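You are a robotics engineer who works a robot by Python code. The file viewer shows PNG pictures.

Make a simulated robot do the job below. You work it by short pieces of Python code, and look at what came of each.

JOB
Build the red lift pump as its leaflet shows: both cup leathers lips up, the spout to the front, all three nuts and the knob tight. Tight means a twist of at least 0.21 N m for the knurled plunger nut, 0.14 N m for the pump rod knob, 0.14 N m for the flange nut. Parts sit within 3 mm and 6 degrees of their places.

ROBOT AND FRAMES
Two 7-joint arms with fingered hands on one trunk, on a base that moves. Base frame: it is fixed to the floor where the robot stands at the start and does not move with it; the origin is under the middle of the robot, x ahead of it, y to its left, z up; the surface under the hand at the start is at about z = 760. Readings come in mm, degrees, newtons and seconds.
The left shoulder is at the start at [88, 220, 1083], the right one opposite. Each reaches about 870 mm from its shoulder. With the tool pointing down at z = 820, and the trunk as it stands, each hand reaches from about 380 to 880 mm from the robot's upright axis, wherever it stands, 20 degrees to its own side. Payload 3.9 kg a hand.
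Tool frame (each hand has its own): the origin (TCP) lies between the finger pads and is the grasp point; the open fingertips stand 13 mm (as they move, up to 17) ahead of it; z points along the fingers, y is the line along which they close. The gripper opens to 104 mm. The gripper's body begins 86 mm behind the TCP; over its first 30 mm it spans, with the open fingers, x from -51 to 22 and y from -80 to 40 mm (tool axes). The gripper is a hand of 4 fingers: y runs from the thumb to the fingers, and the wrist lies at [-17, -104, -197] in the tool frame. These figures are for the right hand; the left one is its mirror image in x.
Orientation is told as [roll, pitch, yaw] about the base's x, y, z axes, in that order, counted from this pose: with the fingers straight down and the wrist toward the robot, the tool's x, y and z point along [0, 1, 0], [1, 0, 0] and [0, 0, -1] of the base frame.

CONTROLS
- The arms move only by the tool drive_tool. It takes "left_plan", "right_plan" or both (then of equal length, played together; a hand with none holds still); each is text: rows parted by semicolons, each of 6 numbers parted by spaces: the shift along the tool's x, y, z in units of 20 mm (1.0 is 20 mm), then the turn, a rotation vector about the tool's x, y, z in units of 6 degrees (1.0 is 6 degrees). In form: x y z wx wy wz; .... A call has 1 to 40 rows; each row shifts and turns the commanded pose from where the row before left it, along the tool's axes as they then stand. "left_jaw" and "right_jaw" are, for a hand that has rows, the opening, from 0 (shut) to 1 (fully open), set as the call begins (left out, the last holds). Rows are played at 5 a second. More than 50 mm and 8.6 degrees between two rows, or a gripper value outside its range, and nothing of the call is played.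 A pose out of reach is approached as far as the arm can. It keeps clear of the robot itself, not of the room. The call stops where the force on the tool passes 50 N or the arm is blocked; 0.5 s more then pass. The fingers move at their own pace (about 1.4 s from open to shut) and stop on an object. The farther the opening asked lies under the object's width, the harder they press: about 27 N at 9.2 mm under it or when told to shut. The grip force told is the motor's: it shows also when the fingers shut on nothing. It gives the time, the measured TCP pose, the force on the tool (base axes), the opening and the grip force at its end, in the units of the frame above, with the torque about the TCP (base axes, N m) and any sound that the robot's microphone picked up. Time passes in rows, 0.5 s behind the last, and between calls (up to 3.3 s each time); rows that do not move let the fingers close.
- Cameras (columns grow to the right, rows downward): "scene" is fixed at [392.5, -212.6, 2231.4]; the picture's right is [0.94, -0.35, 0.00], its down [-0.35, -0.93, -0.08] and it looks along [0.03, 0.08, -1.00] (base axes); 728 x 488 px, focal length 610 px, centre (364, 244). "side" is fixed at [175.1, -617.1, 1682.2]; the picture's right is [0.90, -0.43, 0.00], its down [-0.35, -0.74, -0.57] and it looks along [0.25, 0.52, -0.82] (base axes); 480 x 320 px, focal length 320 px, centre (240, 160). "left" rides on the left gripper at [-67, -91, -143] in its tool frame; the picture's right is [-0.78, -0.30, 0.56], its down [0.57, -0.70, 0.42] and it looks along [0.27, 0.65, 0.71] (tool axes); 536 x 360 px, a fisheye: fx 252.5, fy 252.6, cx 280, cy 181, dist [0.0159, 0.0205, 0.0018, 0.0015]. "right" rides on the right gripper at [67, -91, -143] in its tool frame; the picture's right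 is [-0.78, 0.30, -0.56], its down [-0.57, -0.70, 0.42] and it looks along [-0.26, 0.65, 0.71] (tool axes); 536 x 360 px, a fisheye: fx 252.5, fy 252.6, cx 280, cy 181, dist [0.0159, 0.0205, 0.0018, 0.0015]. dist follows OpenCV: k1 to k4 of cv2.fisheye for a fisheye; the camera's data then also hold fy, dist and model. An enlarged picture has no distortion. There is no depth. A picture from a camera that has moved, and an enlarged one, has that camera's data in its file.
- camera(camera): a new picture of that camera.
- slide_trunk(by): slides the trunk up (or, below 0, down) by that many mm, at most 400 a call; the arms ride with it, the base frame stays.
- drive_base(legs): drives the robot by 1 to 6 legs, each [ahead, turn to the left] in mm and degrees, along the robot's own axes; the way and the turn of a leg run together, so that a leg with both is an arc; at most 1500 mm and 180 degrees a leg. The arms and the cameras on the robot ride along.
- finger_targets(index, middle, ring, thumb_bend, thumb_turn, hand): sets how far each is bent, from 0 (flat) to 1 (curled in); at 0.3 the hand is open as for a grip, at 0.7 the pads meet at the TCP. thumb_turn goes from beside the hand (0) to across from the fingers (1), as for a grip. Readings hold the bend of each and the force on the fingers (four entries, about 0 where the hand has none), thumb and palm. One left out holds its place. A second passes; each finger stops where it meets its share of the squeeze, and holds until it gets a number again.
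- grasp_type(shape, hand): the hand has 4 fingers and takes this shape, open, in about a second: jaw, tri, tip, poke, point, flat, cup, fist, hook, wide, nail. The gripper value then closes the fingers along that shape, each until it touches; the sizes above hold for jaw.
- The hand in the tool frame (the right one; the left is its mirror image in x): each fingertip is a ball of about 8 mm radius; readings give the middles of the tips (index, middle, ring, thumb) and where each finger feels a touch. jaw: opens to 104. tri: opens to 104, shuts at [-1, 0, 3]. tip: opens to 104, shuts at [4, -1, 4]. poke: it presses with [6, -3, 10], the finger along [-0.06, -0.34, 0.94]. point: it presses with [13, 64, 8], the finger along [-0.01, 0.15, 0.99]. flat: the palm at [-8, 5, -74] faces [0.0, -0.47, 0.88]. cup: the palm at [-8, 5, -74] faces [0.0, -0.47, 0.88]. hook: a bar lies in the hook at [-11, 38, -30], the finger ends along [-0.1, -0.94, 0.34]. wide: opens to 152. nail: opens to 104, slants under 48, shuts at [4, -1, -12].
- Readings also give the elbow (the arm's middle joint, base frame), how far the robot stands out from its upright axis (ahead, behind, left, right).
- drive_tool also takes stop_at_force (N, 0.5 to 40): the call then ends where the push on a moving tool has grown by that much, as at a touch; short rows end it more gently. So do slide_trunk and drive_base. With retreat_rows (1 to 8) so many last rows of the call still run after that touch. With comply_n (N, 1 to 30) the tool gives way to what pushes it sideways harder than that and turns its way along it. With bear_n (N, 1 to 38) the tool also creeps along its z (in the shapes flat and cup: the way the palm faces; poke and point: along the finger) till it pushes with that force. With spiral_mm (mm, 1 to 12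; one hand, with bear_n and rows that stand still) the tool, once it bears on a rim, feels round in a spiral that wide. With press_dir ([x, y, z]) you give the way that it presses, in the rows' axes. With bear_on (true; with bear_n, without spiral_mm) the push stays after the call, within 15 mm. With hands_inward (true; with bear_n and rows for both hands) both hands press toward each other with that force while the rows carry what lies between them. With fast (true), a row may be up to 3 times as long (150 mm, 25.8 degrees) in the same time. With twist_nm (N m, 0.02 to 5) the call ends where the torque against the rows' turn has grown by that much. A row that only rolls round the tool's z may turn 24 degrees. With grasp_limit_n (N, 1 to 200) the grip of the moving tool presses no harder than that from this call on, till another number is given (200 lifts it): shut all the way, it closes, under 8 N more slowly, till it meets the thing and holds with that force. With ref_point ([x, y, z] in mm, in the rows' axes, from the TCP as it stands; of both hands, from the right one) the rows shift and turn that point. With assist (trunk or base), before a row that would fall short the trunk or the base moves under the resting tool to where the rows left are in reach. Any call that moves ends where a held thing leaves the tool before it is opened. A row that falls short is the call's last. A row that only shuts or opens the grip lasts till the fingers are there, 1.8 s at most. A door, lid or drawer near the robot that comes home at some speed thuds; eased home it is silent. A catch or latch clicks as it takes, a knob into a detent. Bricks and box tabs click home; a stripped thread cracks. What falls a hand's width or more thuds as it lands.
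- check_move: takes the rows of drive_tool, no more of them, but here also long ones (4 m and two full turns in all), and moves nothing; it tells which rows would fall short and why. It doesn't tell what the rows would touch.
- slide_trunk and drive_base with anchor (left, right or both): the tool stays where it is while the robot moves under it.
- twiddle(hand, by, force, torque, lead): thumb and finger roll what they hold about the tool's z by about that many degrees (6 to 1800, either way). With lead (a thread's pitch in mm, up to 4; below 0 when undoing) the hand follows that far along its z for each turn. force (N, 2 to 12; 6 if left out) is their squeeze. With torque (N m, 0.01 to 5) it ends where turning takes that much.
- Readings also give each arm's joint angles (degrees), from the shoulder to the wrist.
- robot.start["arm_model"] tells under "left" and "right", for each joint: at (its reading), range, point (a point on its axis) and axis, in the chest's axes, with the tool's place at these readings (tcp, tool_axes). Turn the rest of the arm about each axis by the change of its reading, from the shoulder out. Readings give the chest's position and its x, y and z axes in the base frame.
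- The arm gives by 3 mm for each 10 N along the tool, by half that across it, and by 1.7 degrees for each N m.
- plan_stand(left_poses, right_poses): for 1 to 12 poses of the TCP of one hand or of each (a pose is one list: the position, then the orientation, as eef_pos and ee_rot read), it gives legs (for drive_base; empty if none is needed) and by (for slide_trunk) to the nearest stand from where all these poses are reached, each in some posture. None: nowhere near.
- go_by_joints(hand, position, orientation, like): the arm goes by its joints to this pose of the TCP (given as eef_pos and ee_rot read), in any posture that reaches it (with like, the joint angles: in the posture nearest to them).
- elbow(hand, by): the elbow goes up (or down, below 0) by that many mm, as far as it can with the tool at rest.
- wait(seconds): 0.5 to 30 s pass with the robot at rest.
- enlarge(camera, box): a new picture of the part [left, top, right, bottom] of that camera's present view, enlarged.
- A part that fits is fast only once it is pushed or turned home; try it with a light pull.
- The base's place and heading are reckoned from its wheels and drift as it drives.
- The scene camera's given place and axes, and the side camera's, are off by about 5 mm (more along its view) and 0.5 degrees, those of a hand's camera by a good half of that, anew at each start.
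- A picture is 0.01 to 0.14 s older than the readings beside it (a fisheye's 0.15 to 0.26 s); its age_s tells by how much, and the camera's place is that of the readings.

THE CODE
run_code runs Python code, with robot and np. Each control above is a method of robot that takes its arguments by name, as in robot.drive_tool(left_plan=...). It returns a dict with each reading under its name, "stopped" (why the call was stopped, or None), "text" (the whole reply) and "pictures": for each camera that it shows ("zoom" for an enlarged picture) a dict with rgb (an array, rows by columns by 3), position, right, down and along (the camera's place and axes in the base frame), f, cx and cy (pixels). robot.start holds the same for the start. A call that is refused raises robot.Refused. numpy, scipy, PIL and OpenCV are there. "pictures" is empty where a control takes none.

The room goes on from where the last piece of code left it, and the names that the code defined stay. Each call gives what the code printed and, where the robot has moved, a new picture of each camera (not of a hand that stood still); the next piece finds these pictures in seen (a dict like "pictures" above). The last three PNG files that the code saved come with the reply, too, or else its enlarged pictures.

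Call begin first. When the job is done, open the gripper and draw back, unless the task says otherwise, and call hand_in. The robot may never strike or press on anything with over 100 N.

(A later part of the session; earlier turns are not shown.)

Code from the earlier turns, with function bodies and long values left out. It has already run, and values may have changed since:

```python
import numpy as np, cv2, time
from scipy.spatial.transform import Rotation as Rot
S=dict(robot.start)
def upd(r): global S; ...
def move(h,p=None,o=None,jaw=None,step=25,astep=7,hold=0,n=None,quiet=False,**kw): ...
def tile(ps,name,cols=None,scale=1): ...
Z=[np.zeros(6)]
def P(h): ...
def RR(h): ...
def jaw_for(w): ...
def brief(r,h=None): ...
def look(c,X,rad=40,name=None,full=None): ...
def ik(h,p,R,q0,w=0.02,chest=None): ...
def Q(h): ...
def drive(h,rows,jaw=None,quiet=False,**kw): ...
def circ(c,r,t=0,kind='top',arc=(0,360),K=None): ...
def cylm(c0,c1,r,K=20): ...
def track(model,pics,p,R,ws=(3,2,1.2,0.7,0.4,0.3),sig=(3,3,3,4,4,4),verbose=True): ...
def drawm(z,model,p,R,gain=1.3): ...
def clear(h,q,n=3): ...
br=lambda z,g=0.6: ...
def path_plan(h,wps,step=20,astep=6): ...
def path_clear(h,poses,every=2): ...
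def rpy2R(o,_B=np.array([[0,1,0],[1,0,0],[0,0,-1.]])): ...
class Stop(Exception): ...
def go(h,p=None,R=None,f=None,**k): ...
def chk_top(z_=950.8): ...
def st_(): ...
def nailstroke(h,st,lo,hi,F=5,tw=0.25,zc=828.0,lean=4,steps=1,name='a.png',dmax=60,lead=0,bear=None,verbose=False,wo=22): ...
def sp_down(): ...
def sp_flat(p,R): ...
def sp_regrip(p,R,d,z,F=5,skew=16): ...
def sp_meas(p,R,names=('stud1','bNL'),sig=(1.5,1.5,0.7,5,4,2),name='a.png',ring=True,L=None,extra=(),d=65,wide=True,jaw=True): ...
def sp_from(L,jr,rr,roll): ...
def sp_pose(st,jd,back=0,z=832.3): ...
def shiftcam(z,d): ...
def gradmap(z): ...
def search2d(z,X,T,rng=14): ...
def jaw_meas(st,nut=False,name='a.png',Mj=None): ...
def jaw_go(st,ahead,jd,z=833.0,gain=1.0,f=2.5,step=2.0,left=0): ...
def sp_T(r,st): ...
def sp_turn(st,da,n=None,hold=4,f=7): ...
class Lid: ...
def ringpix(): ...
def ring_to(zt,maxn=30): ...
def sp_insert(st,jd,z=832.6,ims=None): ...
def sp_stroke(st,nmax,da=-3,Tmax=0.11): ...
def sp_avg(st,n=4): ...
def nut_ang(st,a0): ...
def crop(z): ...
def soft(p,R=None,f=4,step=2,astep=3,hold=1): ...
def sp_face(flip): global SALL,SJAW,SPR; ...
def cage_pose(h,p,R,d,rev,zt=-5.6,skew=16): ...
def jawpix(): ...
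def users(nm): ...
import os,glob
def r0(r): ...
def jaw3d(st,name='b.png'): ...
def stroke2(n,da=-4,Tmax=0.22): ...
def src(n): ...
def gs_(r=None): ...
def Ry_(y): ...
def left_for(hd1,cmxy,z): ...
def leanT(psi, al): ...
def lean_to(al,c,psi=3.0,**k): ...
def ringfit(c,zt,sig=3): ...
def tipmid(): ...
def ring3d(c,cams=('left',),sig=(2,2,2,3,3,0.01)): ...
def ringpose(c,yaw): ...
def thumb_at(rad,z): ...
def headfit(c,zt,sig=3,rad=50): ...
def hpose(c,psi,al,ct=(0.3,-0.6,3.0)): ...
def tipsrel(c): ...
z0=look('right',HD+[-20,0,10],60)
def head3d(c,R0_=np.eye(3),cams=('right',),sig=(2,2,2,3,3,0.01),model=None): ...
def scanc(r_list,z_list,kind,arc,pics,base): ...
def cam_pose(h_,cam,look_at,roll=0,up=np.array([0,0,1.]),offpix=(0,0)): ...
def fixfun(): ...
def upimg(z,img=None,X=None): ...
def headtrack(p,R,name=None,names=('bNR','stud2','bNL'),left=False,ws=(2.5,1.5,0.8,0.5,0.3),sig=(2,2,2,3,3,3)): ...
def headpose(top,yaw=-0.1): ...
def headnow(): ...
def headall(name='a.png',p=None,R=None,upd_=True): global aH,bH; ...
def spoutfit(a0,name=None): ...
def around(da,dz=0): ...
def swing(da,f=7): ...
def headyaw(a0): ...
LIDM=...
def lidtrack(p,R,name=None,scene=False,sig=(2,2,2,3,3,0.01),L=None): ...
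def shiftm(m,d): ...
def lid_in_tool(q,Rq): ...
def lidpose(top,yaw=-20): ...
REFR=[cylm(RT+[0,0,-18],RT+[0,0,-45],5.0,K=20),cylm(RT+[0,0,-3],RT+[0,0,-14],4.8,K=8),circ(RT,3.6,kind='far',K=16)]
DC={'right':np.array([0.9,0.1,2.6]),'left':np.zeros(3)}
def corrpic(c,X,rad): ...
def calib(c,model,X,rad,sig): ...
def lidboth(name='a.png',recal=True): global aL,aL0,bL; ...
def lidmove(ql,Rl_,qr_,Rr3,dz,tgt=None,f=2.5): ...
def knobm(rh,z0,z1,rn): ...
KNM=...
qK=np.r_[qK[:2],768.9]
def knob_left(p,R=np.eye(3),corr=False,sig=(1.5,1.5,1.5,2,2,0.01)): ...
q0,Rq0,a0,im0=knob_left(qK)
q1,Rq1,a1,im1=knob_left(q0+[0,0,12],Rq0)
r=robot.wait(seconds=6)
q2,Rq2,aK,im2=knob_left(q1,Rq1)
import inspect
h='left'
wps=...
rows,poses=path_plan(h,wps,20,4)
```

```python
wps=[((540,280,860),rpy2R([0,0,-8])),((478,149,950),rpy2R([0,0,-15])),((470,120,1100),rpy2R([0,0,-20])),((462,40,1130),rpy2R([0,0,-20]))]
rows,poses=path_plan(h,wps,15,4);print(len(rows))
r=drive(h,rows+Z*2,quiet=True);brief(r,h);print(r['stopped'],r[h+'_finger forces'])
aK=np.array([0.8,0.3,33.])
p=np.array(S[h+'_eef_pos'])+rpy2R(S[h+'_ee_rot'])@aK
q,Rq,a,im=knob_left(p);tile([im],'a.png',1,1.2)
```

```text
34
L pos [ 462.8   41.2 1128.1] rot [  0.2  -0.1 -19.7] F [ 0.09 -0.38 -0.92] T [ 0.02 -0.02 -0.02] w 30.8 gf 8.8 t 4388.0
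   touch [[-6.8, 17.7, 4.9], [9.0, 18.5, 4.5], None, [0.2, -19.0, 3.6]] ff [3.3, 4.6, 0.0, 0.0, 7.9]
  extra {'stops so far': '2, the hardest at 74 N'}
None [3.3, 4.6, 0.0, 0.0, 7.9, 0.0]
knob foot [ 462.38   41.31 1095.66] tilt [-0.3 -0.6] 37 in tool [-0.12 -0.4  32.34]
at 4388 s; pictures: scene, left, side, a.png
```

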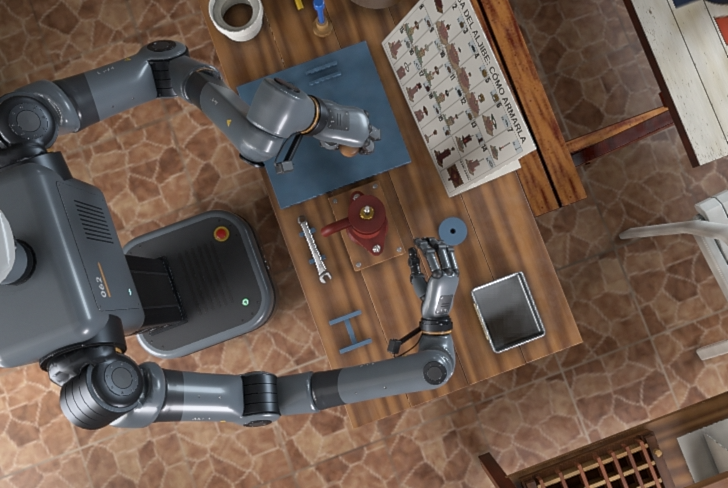

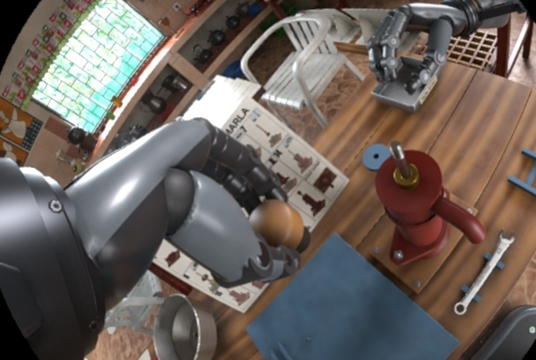

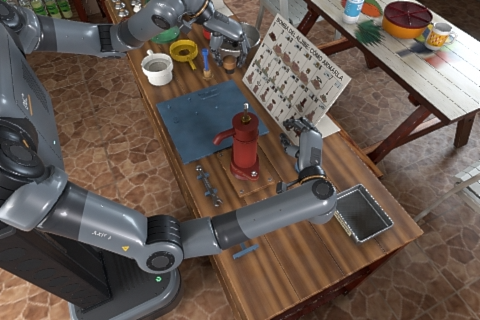

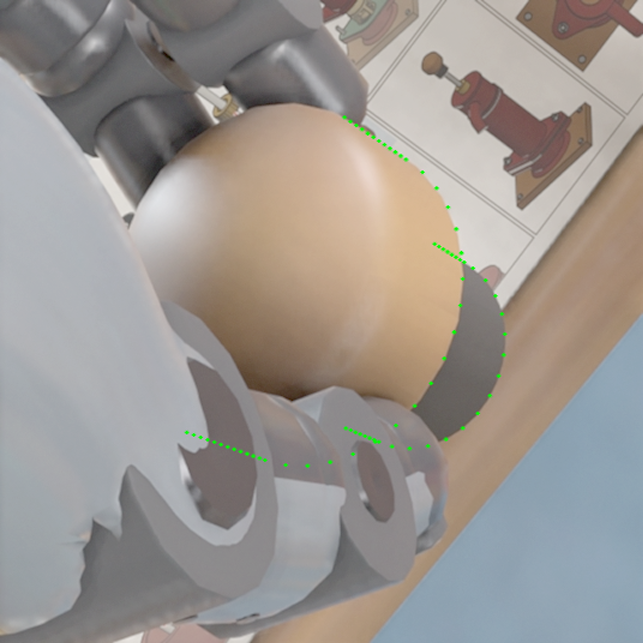

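```python
imr=chk_top()
go(h,np.array([454.5,-72.5,1125.]),rpy2R([0,0,-20]),step=10,hold=2,f=6)
X=np.array([454,-73.5,1088.])
imc=calib('right',REFR,np.array([454,-74,1055.]),45,(2,0.1,2))
zr=corrpic('right',X,45);zl=look('left',X,45);zs=look('side',X,45)
tile([imc,br(zr,0.7)['rgb'],br(zl,0.7)['rgb'],br(zs,0.7)['rgb']],'a.png',2,1.0)
print(REFR)
```

```text
top [454.55 -73.41 950.8 ] 37
rod [ 453.88  -73.83 1078.5 ] 15
L pos [ 452.3  -73.  1125.1] rot [ -0.2   0.  -20.2] F [ 0.07 -0.26 -0.64] T [ 0.   -0.02 -0.02] w 30.8 gf 9.0 t 4393.7
   touch [[-7.1, 18.4, 5.1], [9.3, 17.3, 4.6], None, [0.3, -19.7, 4.6]] ff [3.5, 4.8, 0.1, 0.1, 7.8]
  extra {'stops so far': '2, the hardest at 74 N'}
right offset [0.7  0.12 1.46] 48
[{'kind': 'cyl', 'c0': array([ 454.15,  -73.05, 1060.5 ]), 'c1': array([ 454.15,  -73.05, 1033.5 ]), 'r': 5.0, 'K': 20}, {'kind': 'cyl', 'c0': array([ 454.15,  -73.05, 1075.5 ]), 'c1': array([ 454.15,  -73.05, 1064.5 ]), 'r': 4.8, 'K': 8}, {'c': array([ 454.15,  -73.05, 1078.5 ]), 'r': 3.6, 't': 0, 'kind': 'far', 'arc': (0, 360), 'K': 16}]
at 4394 s; pictures: scene, left, side, a.png
```

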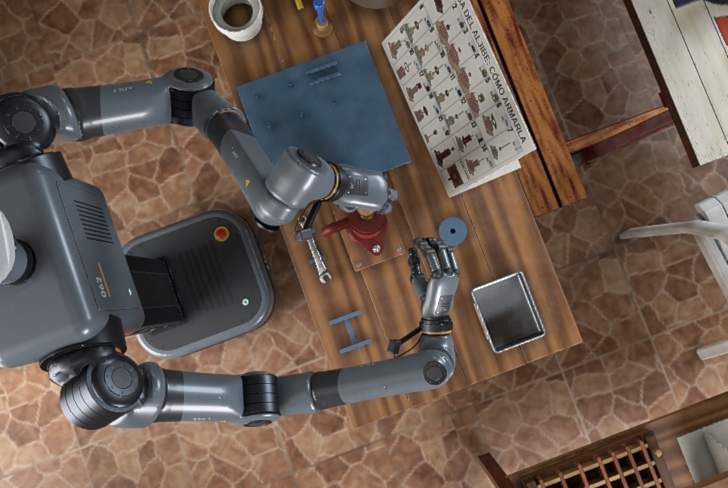

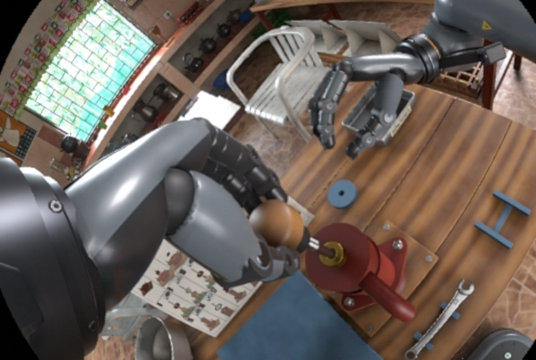

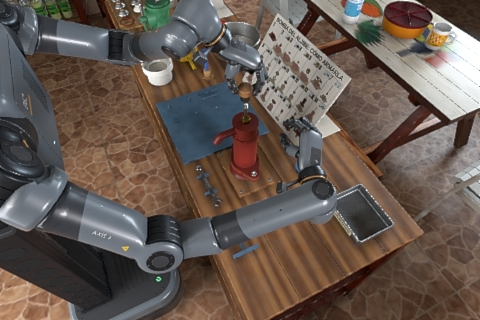

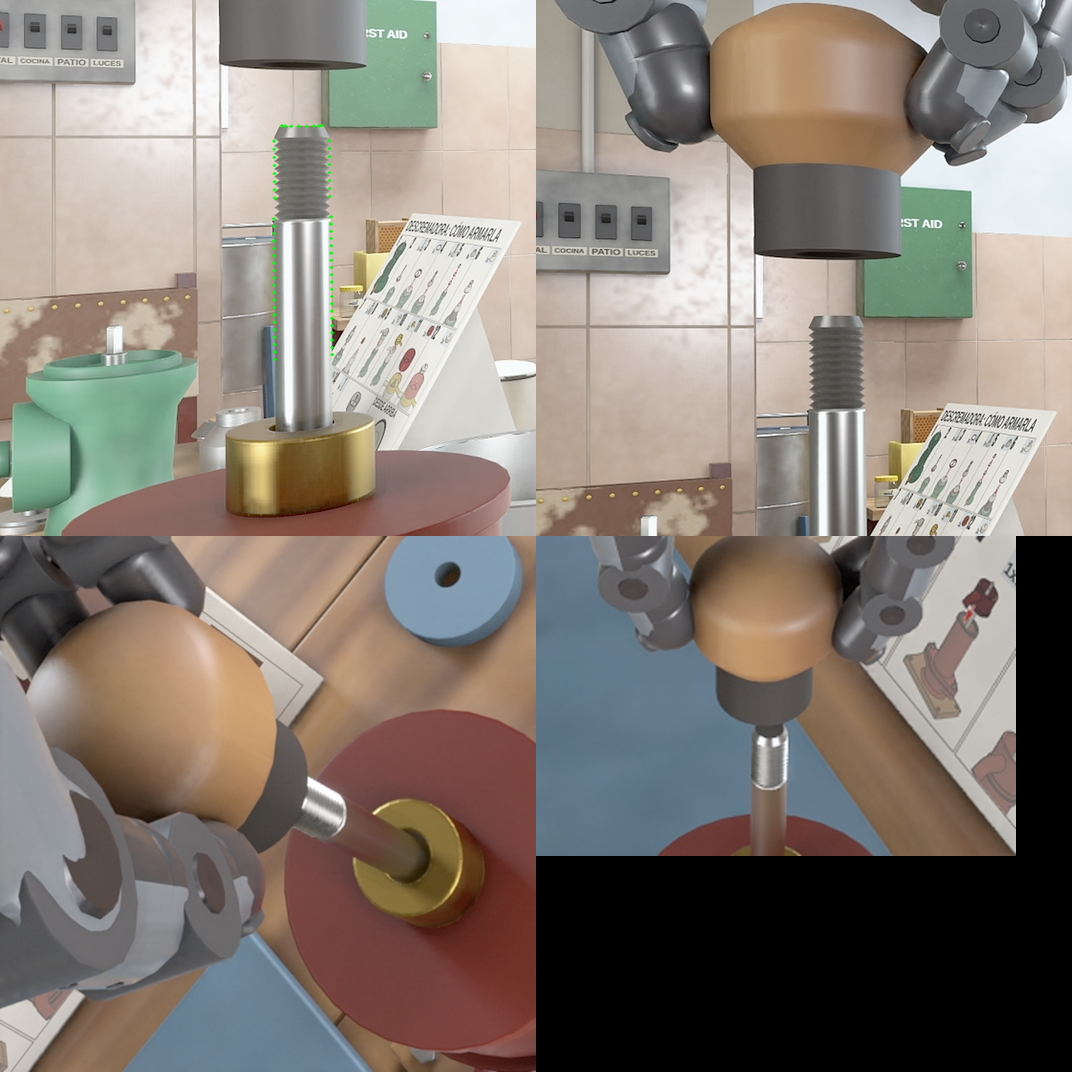

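```python
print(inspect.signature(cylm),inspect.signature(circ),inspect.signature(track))
RT2=np.array([454.15,-73.05,1078.5])
KNS=[cylm((0,0,1),(0,0,15),13,K=14) if len(inspect.signature(cylm).parameters)>=4 else None]
KNS=[{'kind':'cyl','c0':np.array([0,0,1.]),'c1':np.array([0,0,14.5]),'r':13,'K':14},{'kind':'cyl','c0':np.array([0,0,25.]),'c1':np.array([0,0,38.]),'r':19.9,'K':10},circ((0,0,0),13,kind='near',K=30),circ((0,0,0),13,kind='far',K=30)]
RODL=[{'kind':'cyl','c0':np.r_[RT2[:2],1060.],'c1':np.r_[RT2[:2],1024.],'r':5.0,'K':24},{'kind':'cyl','c0':np.r_[RT2[:2],1074.],'c1':np.r_[RT2[:2],1063.],'r':4.8,'K':8},circ(np.r_[RT2[:2],1020.2],13,kind='top',K=50)]
print(LIDM)
def knobboth(name='a.png',recal=True):
    ims=[]
    if recal:
        ims.append(calib('left',RODL,np.r_[RT2[:2],1045.],36,(2,2,1.5)))
    Rm=rpy2R(S['left_ee_rot']);p=np.array(S['left_eef_pos'])+Rm@aK-DC['left']
    ql,Rl_,a,iml=knob_left(p,corr=True)
    zr=corrpic('right',ql+[0,0,5],42);res=[]
    for o in ((0,0,0),(0,0,1.5),(0,0,-1.5),(1.5,0,0),(-1.5,0,0)):
        q,R_=track(KNS,[zr],ql+o,np.eye(3),sig=(2,0.1,2,0.5,2,0.01),ws=(2.0,1.2,0.7,0.4,0.3),verbose=False);res.append((LASTINL,q,R_))
    nr,qr_,Rr3=max(res,key=lambda t:t[0])
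    print('left  foot-rod',np.round(ql-RT2,2),'tilt',np.round(np.degrees(Rl_[:2,2]),1))
    print('right foot-rod',np.round(qr_-RT2,2),'tilt',np.round(np.degrees(Rr3[:2,2]),1),nr)
    ims+=[iml,drawm(dict(zr,rgb=drawm(br(zr,0.7),KNS,qr_,Rr3)),REFR,np.zeros(3),np.eye(3),gain=1.0)]
    if name: tile(ims,name,2,1.0)
    return ql,Rl_,qr_,Rr3
aK=np.array([0.3,0.,32.6])
kb=knobboth()
```

```text
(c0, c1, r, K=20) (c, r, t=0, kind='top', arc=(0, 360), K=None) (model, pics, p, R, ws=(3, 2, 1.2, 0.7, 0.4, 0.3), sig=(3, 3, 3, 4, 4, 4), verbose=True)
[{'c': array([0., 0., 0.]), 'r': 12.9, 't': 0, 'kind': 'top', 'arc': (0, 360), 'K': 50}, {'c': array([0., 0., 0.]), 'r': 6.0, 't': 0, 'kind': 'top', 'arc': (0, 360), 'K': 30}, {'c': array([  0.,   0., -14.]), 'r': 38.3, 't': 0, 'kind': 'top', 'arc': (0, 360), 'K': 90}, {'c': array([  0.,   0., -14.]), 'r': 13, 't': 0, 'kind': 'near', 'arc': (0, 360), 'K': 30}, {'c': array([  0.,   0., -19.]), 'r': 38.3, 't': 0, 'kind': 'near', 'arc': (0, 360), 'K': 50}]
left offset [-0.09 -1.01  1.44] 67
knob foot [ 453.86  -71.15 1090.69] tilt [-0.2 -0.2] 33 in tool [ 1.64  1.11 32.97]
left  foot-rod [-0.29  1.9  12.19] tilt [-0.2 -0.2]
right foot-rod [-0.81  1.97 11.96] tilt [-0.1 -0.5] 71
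at 4394 s; pictures: a.png
```

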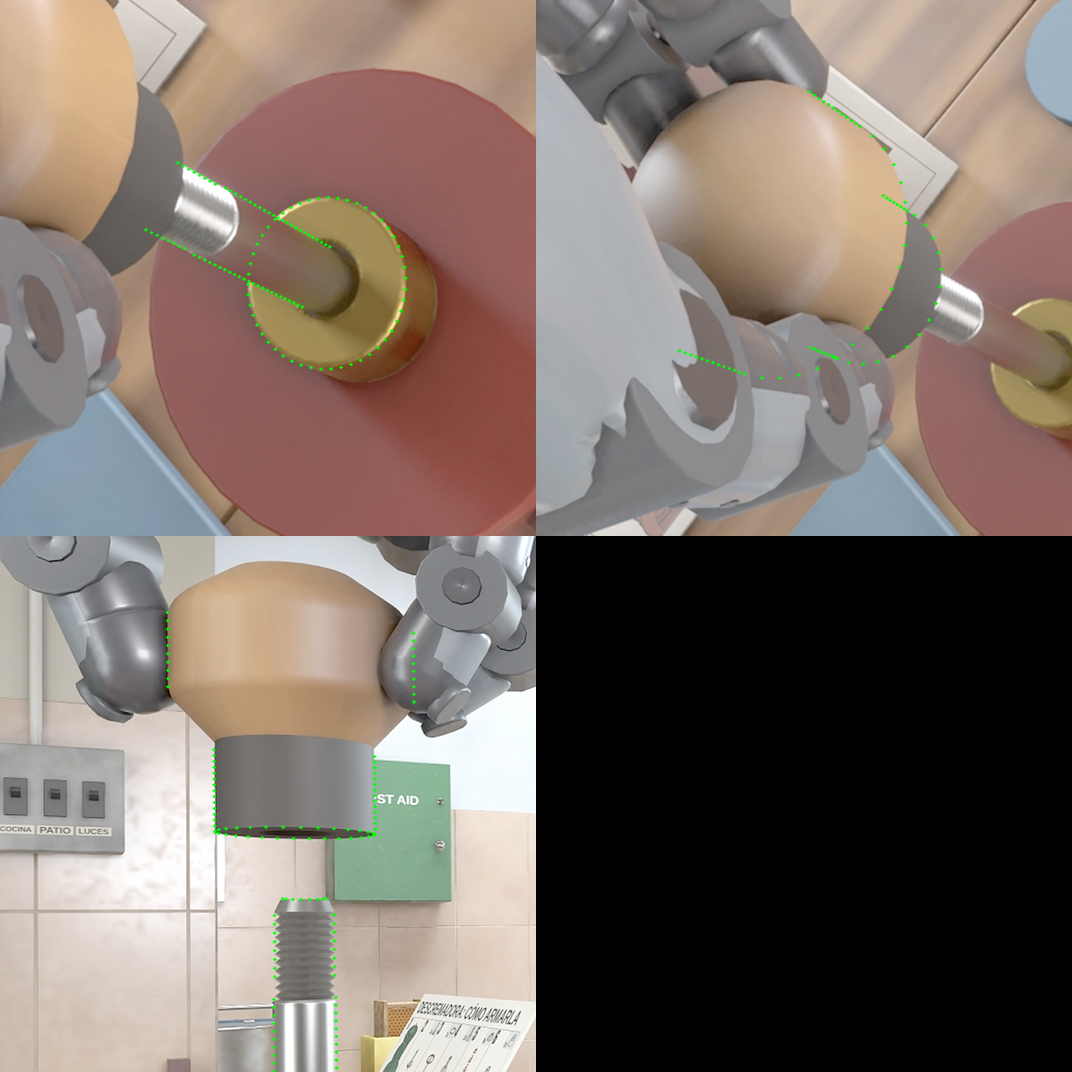

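```python
def knobmove(kb,dz,f=2.5,tgt=None):
    ql,Rl_,qr_,Rr3=kb;tgt=RT2 if tgt is None else tgt
    foot=np.array([qr_[0],ql[1]]);d=np.r_[tgt[:2]-foot,dz];print('move',np.round(d,2))
    go(h,P(h)+d,RR(h),step=1.5,astep=1,hold=2,f=f)
aK=np.array([1.0,0.6,32.8])
knobmove(kb,-7.5)
kb=knobboth()
```

```text
move [ 0.81 -1.9  -7.5 ]
L pos [ 454.1  -74.5 1116.8] rot [ -0.2   0.  -20.2] F [ 0.03  0.28 -1.34] T [ 0.01 -0.04  0.01] w 30.8 gf 9.0 t 4396.0
   touch [[-7.0, 17.8, 4.8], [9.3, 18.1, 4.4], None, [-0.3, -18.9, 4.1]] ff [3.4, 4.7, 0.0, 0.0, 7.8]
  extra {'stops so far': '2, the hardest at 74 N'}
left offset [-1.01 -1.85  1.41] 67
knob foot [ 455.3   -71.76 1083.21] tilt [-0.2 -0.2] 40 in tool [ 0.92 -0.09 32.17]
left  foot-rod [1.15 1.29 4.71] tilt [-0.2 -0.2]
right foot-rod [0.76 1.37 4.18] tilt [-0.2 -0.5] 72
at 4397 s; pictures: scene, left, side, a.png
```

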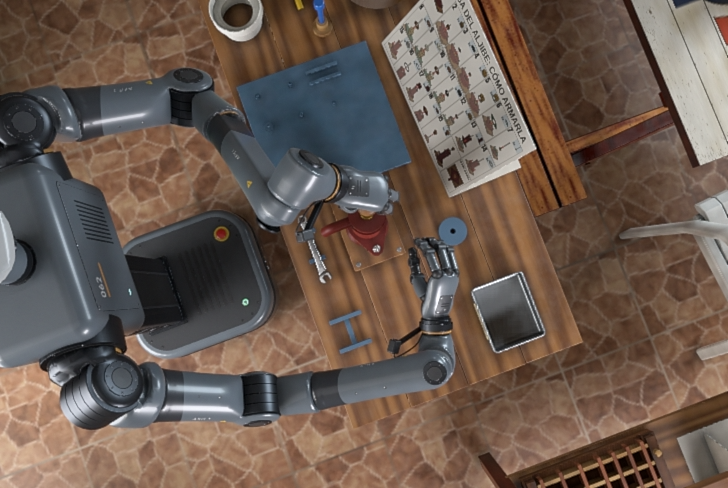

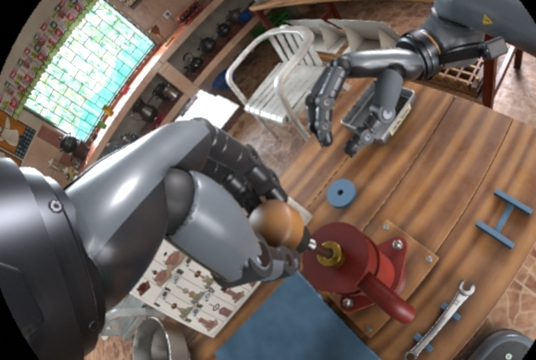

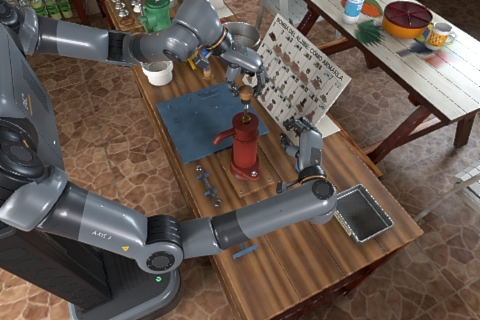

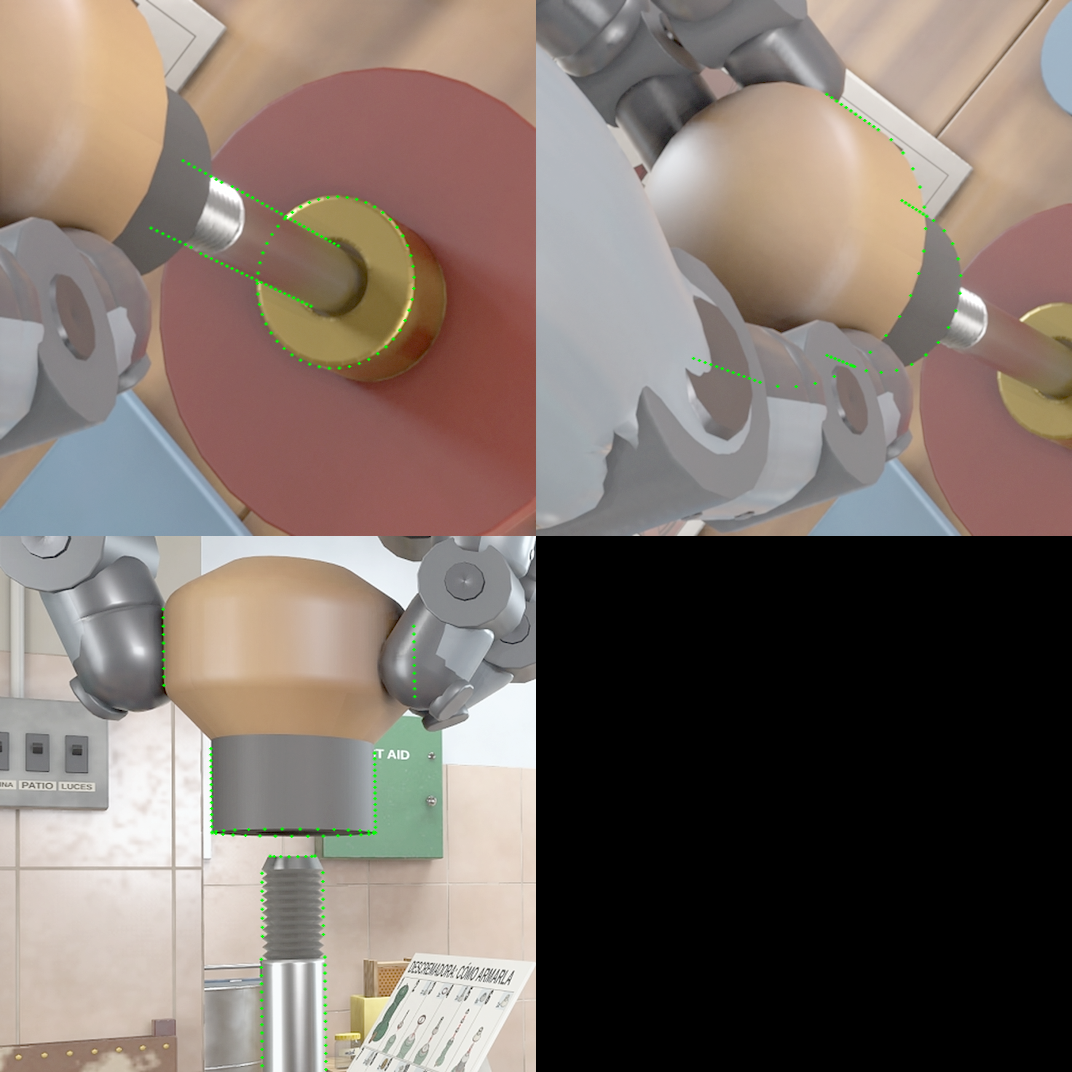

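```python
knobmove(kb,-2.5)
kb=knobboth()
```

```text
move [-0.76 -1.29 -2.5 ]
L pos [ 453.7  -75.5 1114. ] rot [ -0.2   0.  -20.2] F [-0.11  0.22 -0.42] T [ 0.05  0.04 -0.04] w 30.8 gf 9.2 t 4397.6
   touch [[-7.2, 18.0, 4.3], [8.8, 18.2, 3.9], None, [0.6, -18.9, 4.5]] ff [3.3, 4.7, 0.1, 0.0, 7.7]
  extra {'stops so far': '2, the hardest at 74 N'}
left offset [ 0.49 -1.92  0.75] 62
knob foot [ 454.38  -73.59 1080.92] tilt [-0.  -0.2] 35 in tool [ 0.55  1.19 32.33]
left  foot-rod [ 0.23 -0.54  2.42] tilt [-0.  -0.2]
right foot-rod [-0.23 -0.47  1.94] tilt [-0.2 -0.5] 69
at 4398 s; pictures: scene, side, a.png
```

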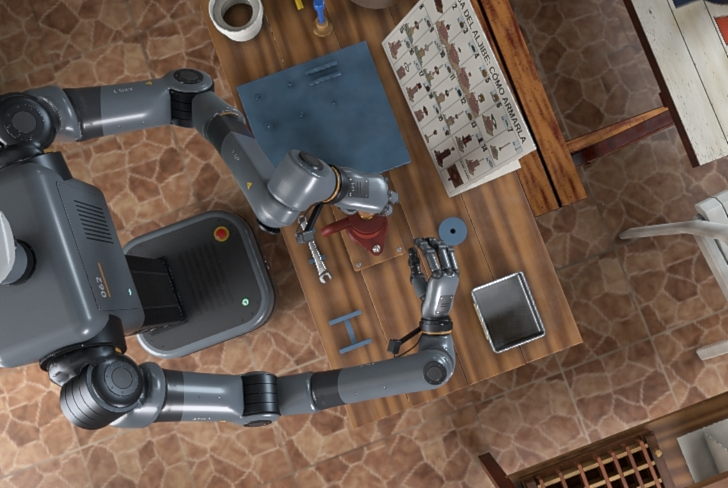

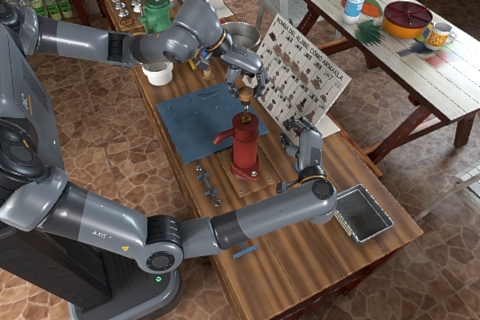

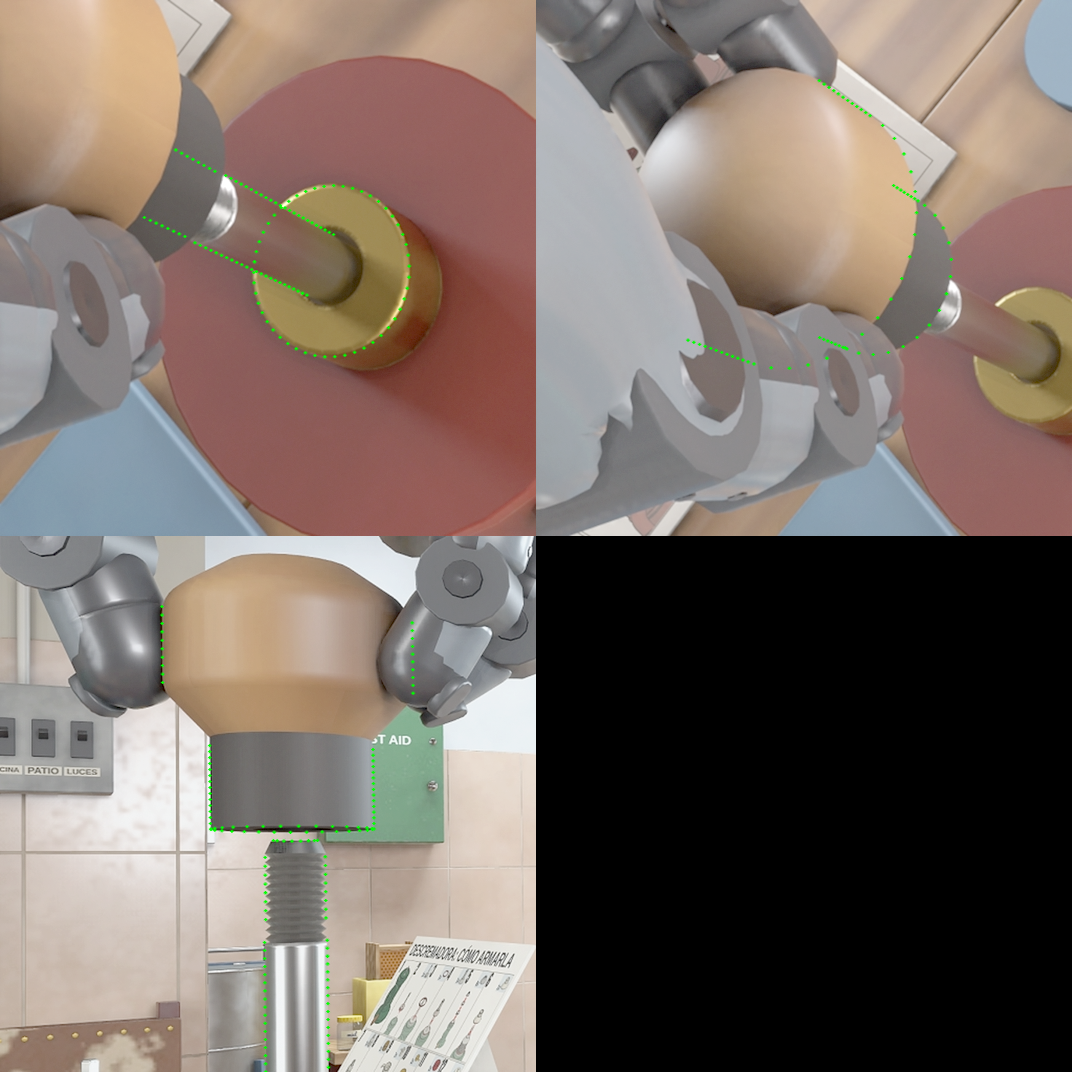

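```python
def knobR(p0=None):
    if p0 is None:
        Rm=rpy2R(S['left_ee_rot']);p0=np.array(S['left_eef_pos'])+Rm@aK;p0[:2]=RT2[:2]
    zr=corrpic('right',np.r_[RT2[:2],p0[2]+5],42);res=[]
    for o in ((0,0,0),(0,0,1.5),(0,0,-1.5),(0,0,3),(0,0,-3),(0,0,-4.5)):
        q,R_=track(KNS,[zr],p0+o,np.eye(3),sig=(2,0.1,2,0.5,2,0.01),ws=(2.0,1.2,0.7,0.4,0.3),verbose=False);res.append((LASTINL,q,R_))
    nr,qr_,Rr3=max(res,key=lambda t:t[0])
    print('right foot-rod',np.round(qr_-RT2,2),'tilt',np.round(np.degrees(Rr3[:2,2]),1),nr)
    return qr_,drawm(dict(zr,rgb=drawm(br(zr,0.7),KNS,qr_,Rr3)),REFR,np.zeros(3),np.eye(3),gain=1.0)
ims=[]
try:
    go(h,P(h)+[0.1,0.3,-3.5],RR(h),step=1,hold=2,f=2.5)
    q,im=knobR();ims.append(im)
    go(h,P(h)+[0,0,-2.5],RR(h),step=1,hold=2,f=2.5)
    q,im=knobR();ims.append(im)
except Stop as e:
    print('stop',e);brief(S,h) if False else None;print(S['left_eef_pos'],S['left_contact_force'],S['left_finger forces']);q,im=knobR();ims.append(im)
tile(ims,'a.png',2,1.0)
```

```text
L pos [ 454.8  -76.1 1111.3] rot [ -0.2   0.  -20.2] F [-0.1  -0.25 -1.04] T [ 0.    0.   -0.01] w 30.8 gf 8.6 t 4399.4
   touch [[-6.4, 18.3, 5.0], [8.8, 18.5, 4.0], None, [-0.3, -18.2, 4.9]] ff [3.4, 4.8, 0.0, 0.0, 7.7]
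  extra {'stops so far': '2, the hardest at 74 N'}
right foot-rod [ 0.52  0.1  -1.43] tilt [-0.2 -0.6] 68
L pos [ 453.9  -75.3 1108.5] rot [ -0.2   0.  -20.2] F [ 0.49  0.14 -0.75] T [-0.02 -0.02 -0.02] w 27.4 gf 3.1 t 4401.4
   touch [[-6.9, 18.5, 4.8], [8.4, 17.6, 4.2], None, [0.7, -18.4, 3.3]] ff [2.9, 2.2, 0.1, 0.0, 4.4]
  extra {'stops so far': '2, the hardest at 74 N'}
right foot-rod [-0.51  0.04 -8.41] tilt [ 0.3 -0.6] 69
at 4402 s; pictures: scene, left, side, a.png
```

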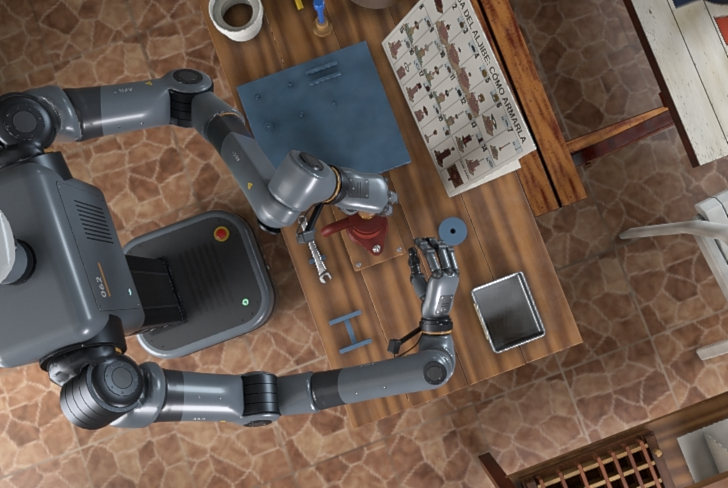

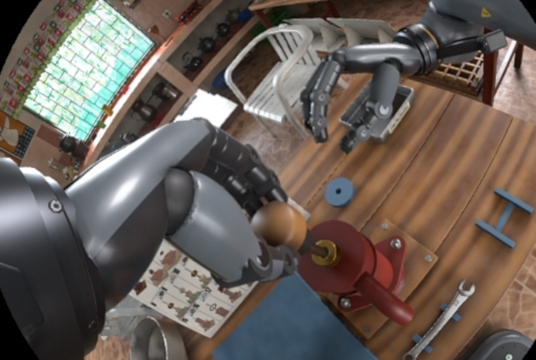

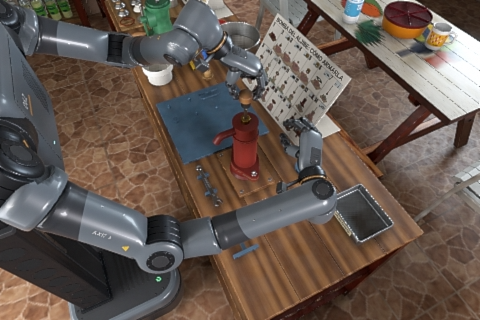

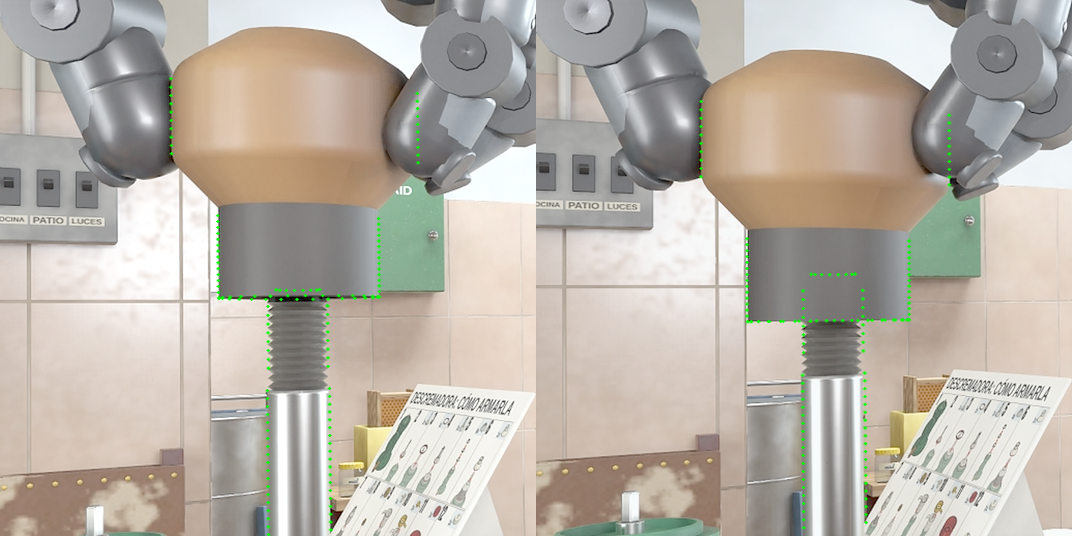

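```python
ims=[]
aK=np.array([0.6,0.6,37.5])
try:
    for i in range(3):
        go(h,P(h)+[0,0,-2.0],RR(h),step=1,hold=2,f=2.5)
        q,im=knobR();ims.append(im)
except Stop as e:
    print('stop',e);print(S['left_eef_pos'],S['left_contact_force'],S['left_finger forces']);q,im=knobR();ims.append(im)
tile(ims,'a.png',2,1.0)
```

```text
L pos [ 453.9  -77.2 1107.2] rot [ -0.2   0.  -20.2] F [0.4 0.9 0.2] T [0.04 0.04 0.01] w 29.2 gf 6.4 t 4403.1
   touch [[-6.7, 18.0, 3.6], [8.9, 18.3, 4.4], None, [0.7, -19.0, 2.7]] ff [3.3, 2.9, 0.1, 0.0, 5.9]
  STOPPED: stopped in row 3 (left hand): the force on the tool changed by as much as was asked; the commanded pose now li
  extra {'stops so far': '2, the hardest at 74 N'}
stop stopped in row 3 (left hand): the force on the tool changed by as much as was asked; the commanded pose now lies on the row's line, as far along as the tool got
[453.9, -77.2, 1107.2] [0.4, 0.9, 0.2] [3.3, 2.9, 0.1, 0.0, 5.9, 0.1]
right foot-rod [-0.06 -0.02 -8.56] tilt [-0.1 -0.5] 72
at 4404 s; pictures: scene, side, a.png
```

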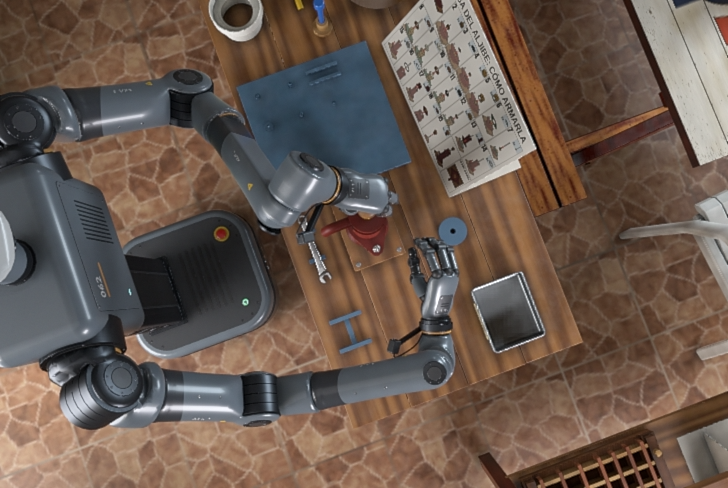

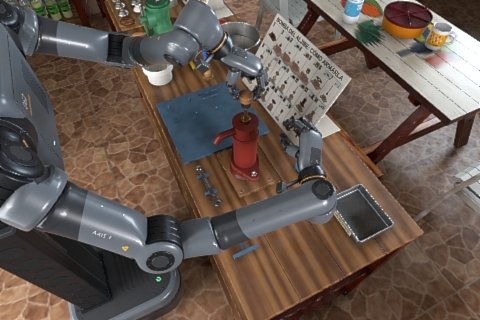

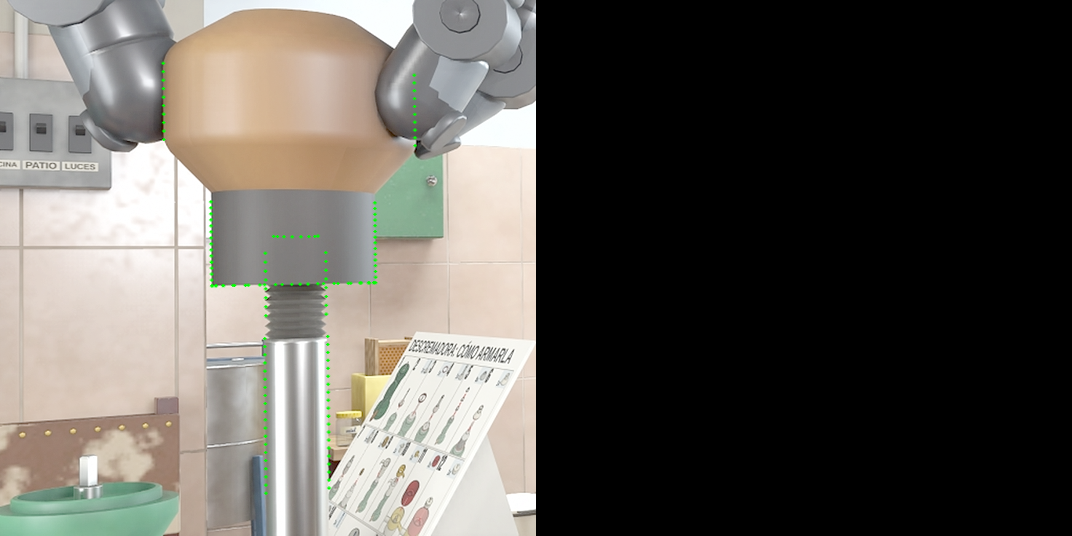

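```python
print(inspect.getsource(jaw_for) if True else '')
print(P(h),Rot.from_matrix(RR(h)).as_rotvec())
AXK=(P(h)+RR(h)@np.array([0.6,0.6,0]))[:2];print(AXK)
KY=-20.0   # commanded yaw bookkeeping
def kn_pose(yaw,z,ax=None,ct=(0.6,0.6)):
    ax=AXK if ax is None else ax
    R=rpy2R([0,0,yaw]);p=np.r_[ax,z]-R@np.array([ct[0],ct[1],0]);return p,R
def kn_rows(y0,y1,z0,z1,step=6.):
    n=max(1,int(np.ceil(abs(y1-y0)/step)));p,R=P(h),RR(h);rows=[]
    for i in range(1,n+1):
        p1,R1=kn_pose(y0+(y1-y0)*i/n,z0+(z1-z0)*i/n)
        rows.append(list(np.r_[R.T@(p1-p)/20,np.degrees(Rot.from_matrix(R.T@R1).as_rotvec())/6]));p,R=p1,R1
    return rows
def cyaw():
    y=RR(h)[:,1];return np.degrees(np.arctan2(y[1],y[0]))
def kn_rep(r,t=''):
    F=np.array(r.get(h+'_mean force',r[h+'_contact_force']))
    print(t,'yaw %.1f'%r[h+'_ee_rot'][2],'pos',r[h+'_eef_pos'],'F',F,'T',r[h+'_torque'],'ff',r[h+'_finger forces'][:5],'w',[l for l in r['text'].split('\n') if 'opening' in l][:1] if False else '',(r['stopped'] or '')[:110],[l for l in r['text'].split('\n') if 'crack' in l or 'click' in l or 'sound' in l])
print(cyaw())
z0=P(h)[2]
r=drive(h,kn_rows(cyaw(),-50,z0,z0-0.6,5)+Z*3,jaw=jaw_for(26),quiet=True,stop_at_force=6,twist_nm=0.15);kn_rep(r)
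q,im=knobR();tile([im],'a.png',1,1.0)
```

```text
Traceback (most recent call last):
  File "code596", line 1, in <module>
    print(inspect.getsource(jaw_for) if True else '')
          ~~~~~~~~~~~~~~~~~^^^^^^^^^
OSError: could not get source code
at 4404 s; pictures: none, as the robot has not moved
```

```python
print(jaw_for(26),jaw_for(28))
print(P(h))
AXK=(P(h)+RR(h)@np.array([0.6,0.6,0]))[:2];print(AXK)
def kn_pose(yaw,z,ax=None,ct=(0.6,0.6)):
    ax=AXK if ax is None else ax
    R=rpy2R([0,0,yaw]);p=np.r_[ax,z]-R@np.array([ct[0],ct[1],0]);return p,R
def kn_rows(y0,y1,z0,z1,step=6.):
    n=max(1,int(np.ceil(abs(y1-y0)/step)));p,R=P(h),RR(h);rows=[]
    for i in range(1,n+1):
        p1,R1=kn_pose(y0+(y1-y0)*i/n,z0+(z1-z0)*i/n)
        rows.append(list(np.r_[R.T@(p1-p)/20,np.degrees(Rot.from_matrix(R.T@R1).as_rotvec())/6]));p,R=p1,R1
    return rows
def cyaw():
    y=RR(h)[:,1];return np.degrees(np.arctan2(y[1],y[0]))
def kn_rep(r,t=''):
    F=np.array(r.get(h+'_mean force',r[h+'_contact_force']))
    print(t,'yaw %.1f'%r[h+'_ee_rot'][2],'pos',r[h+'_eef_pos'],'F',F,'T',r[h+'_torque'],'ff',r[h+'_finger forces'][:5],(r['stopped'] or '')[:110],[l for l in r['text'].split('\n') if 'crack' in l or 'click' in l or 'sound' in l])
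print(cyaw());assert abs(cyaw()+20)<1
z0=P(h)[2];rows=kn_rows(cyaw(),-50,z0,z0-0.6,5);print(np.round(rows,3))
assert np.abs(np.array(rows)[:,:3]).max()<0.1
r=drive(h,rows+Z*3,jaw=jaw_for(26),quiet=True,stop_at_force=6,twist_nm=0.15);kn_rep(r)
q,im=knobR();tile([im],'a.png',1,1.0)
```

```text
0.25 0.2692307692307692
[ 453.9  -77.2 1107.2]
[454.67 -76.84]
-20.200000000000003
[[ 0.   -0.    0.01  0.    0.03  0.83]
 [ 0.   -0.    0.01  0.    0.    0.83]
 [ 0.   -0.    0.01  0.    0.    0.83]
 [ 0.   -0.    0.01  0.    0.    0.83]
 [ 0.   -0.    0.01  0.    0.    0.83]
 [ 0.   -0.    0.01  0.    0.    0.83]]
 yaw -50.1 pos [454.3, -77.1, 1107.4] F [-0.1   0.58  0.72] T [0.0, 0.01, 0.03] ff [3.8, 3.3, 0.1, 0.0, 6.9]  []
right foot-rod [ 0.51 -0.02 -8.68] tilt [-0.2 -0.4] 73
at 4406 s; pictures: scene, left, side, a.png
```

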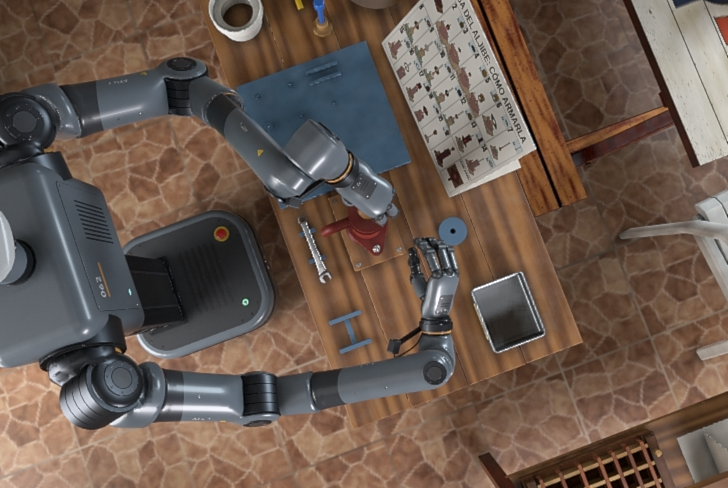

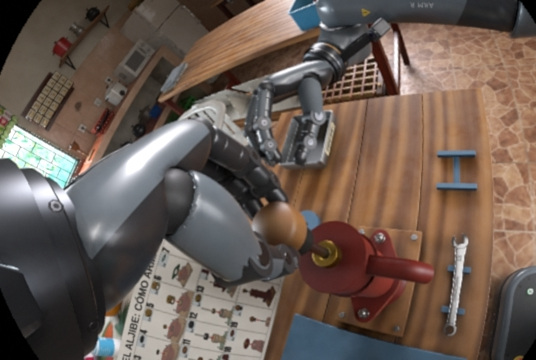

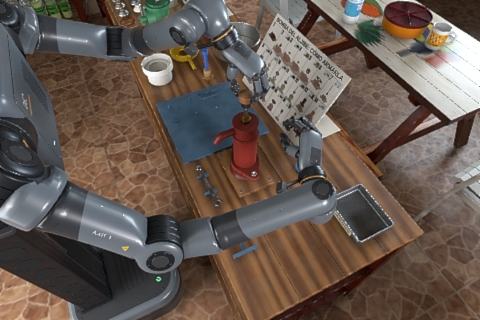

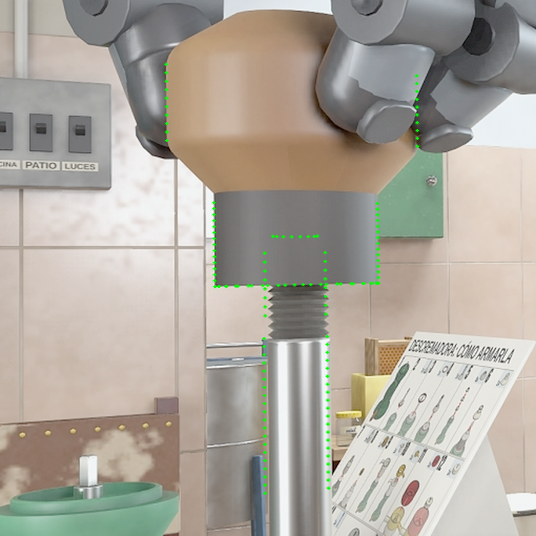

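```python
z0=P(h)[2]
r=drive(h,kn_rows(cyaw(),-80,z0,z0-0.3,5)+Z*3,quiet=True,stop_at_force=6,twist_nm=0.15);kn_rep(r)
q,im1=knobR()
if not r['stopped']:
    z0=P(h)[2]
    r=drive(h,kn_rows(cyaw(),-110,z0,z0-0.2,5)+Z*3,quiet=True,stop_at_force=6,twist_nm=0.15);kn_rep(r)
q,im=knobR();tile([im1,im],'a.png',2,1.0);print(np.round(Q(h)))
```

```text
yaw -80.0 pos [453.9, -75.5, 1107.9] F [0.64 0.46 2.37] T [0.01, 0.03, 0.03] ff [3.8, 4.5, 0.0, 0.0, 8.3]  []
right foot-rod [ 0.36  0.07 -8.81] tilt [-0.2 -0.4] 70
 yaw -110.2 pos [454.0, -75.9, 1107.9] F [0.51 0.82 3.03] T [0.02, 0.02, 0.01] ff [3.9, 3.9, 0.1, 0.0, 8.2]  []
right foot-rod [ 0.28 -0.03 -8.91] tilt [-0.1 -0.4] 73
[ 67.  15. -31.  74.  84. -97. -50.]
at 4411 s; pictures: scene, left, side, a.png
```

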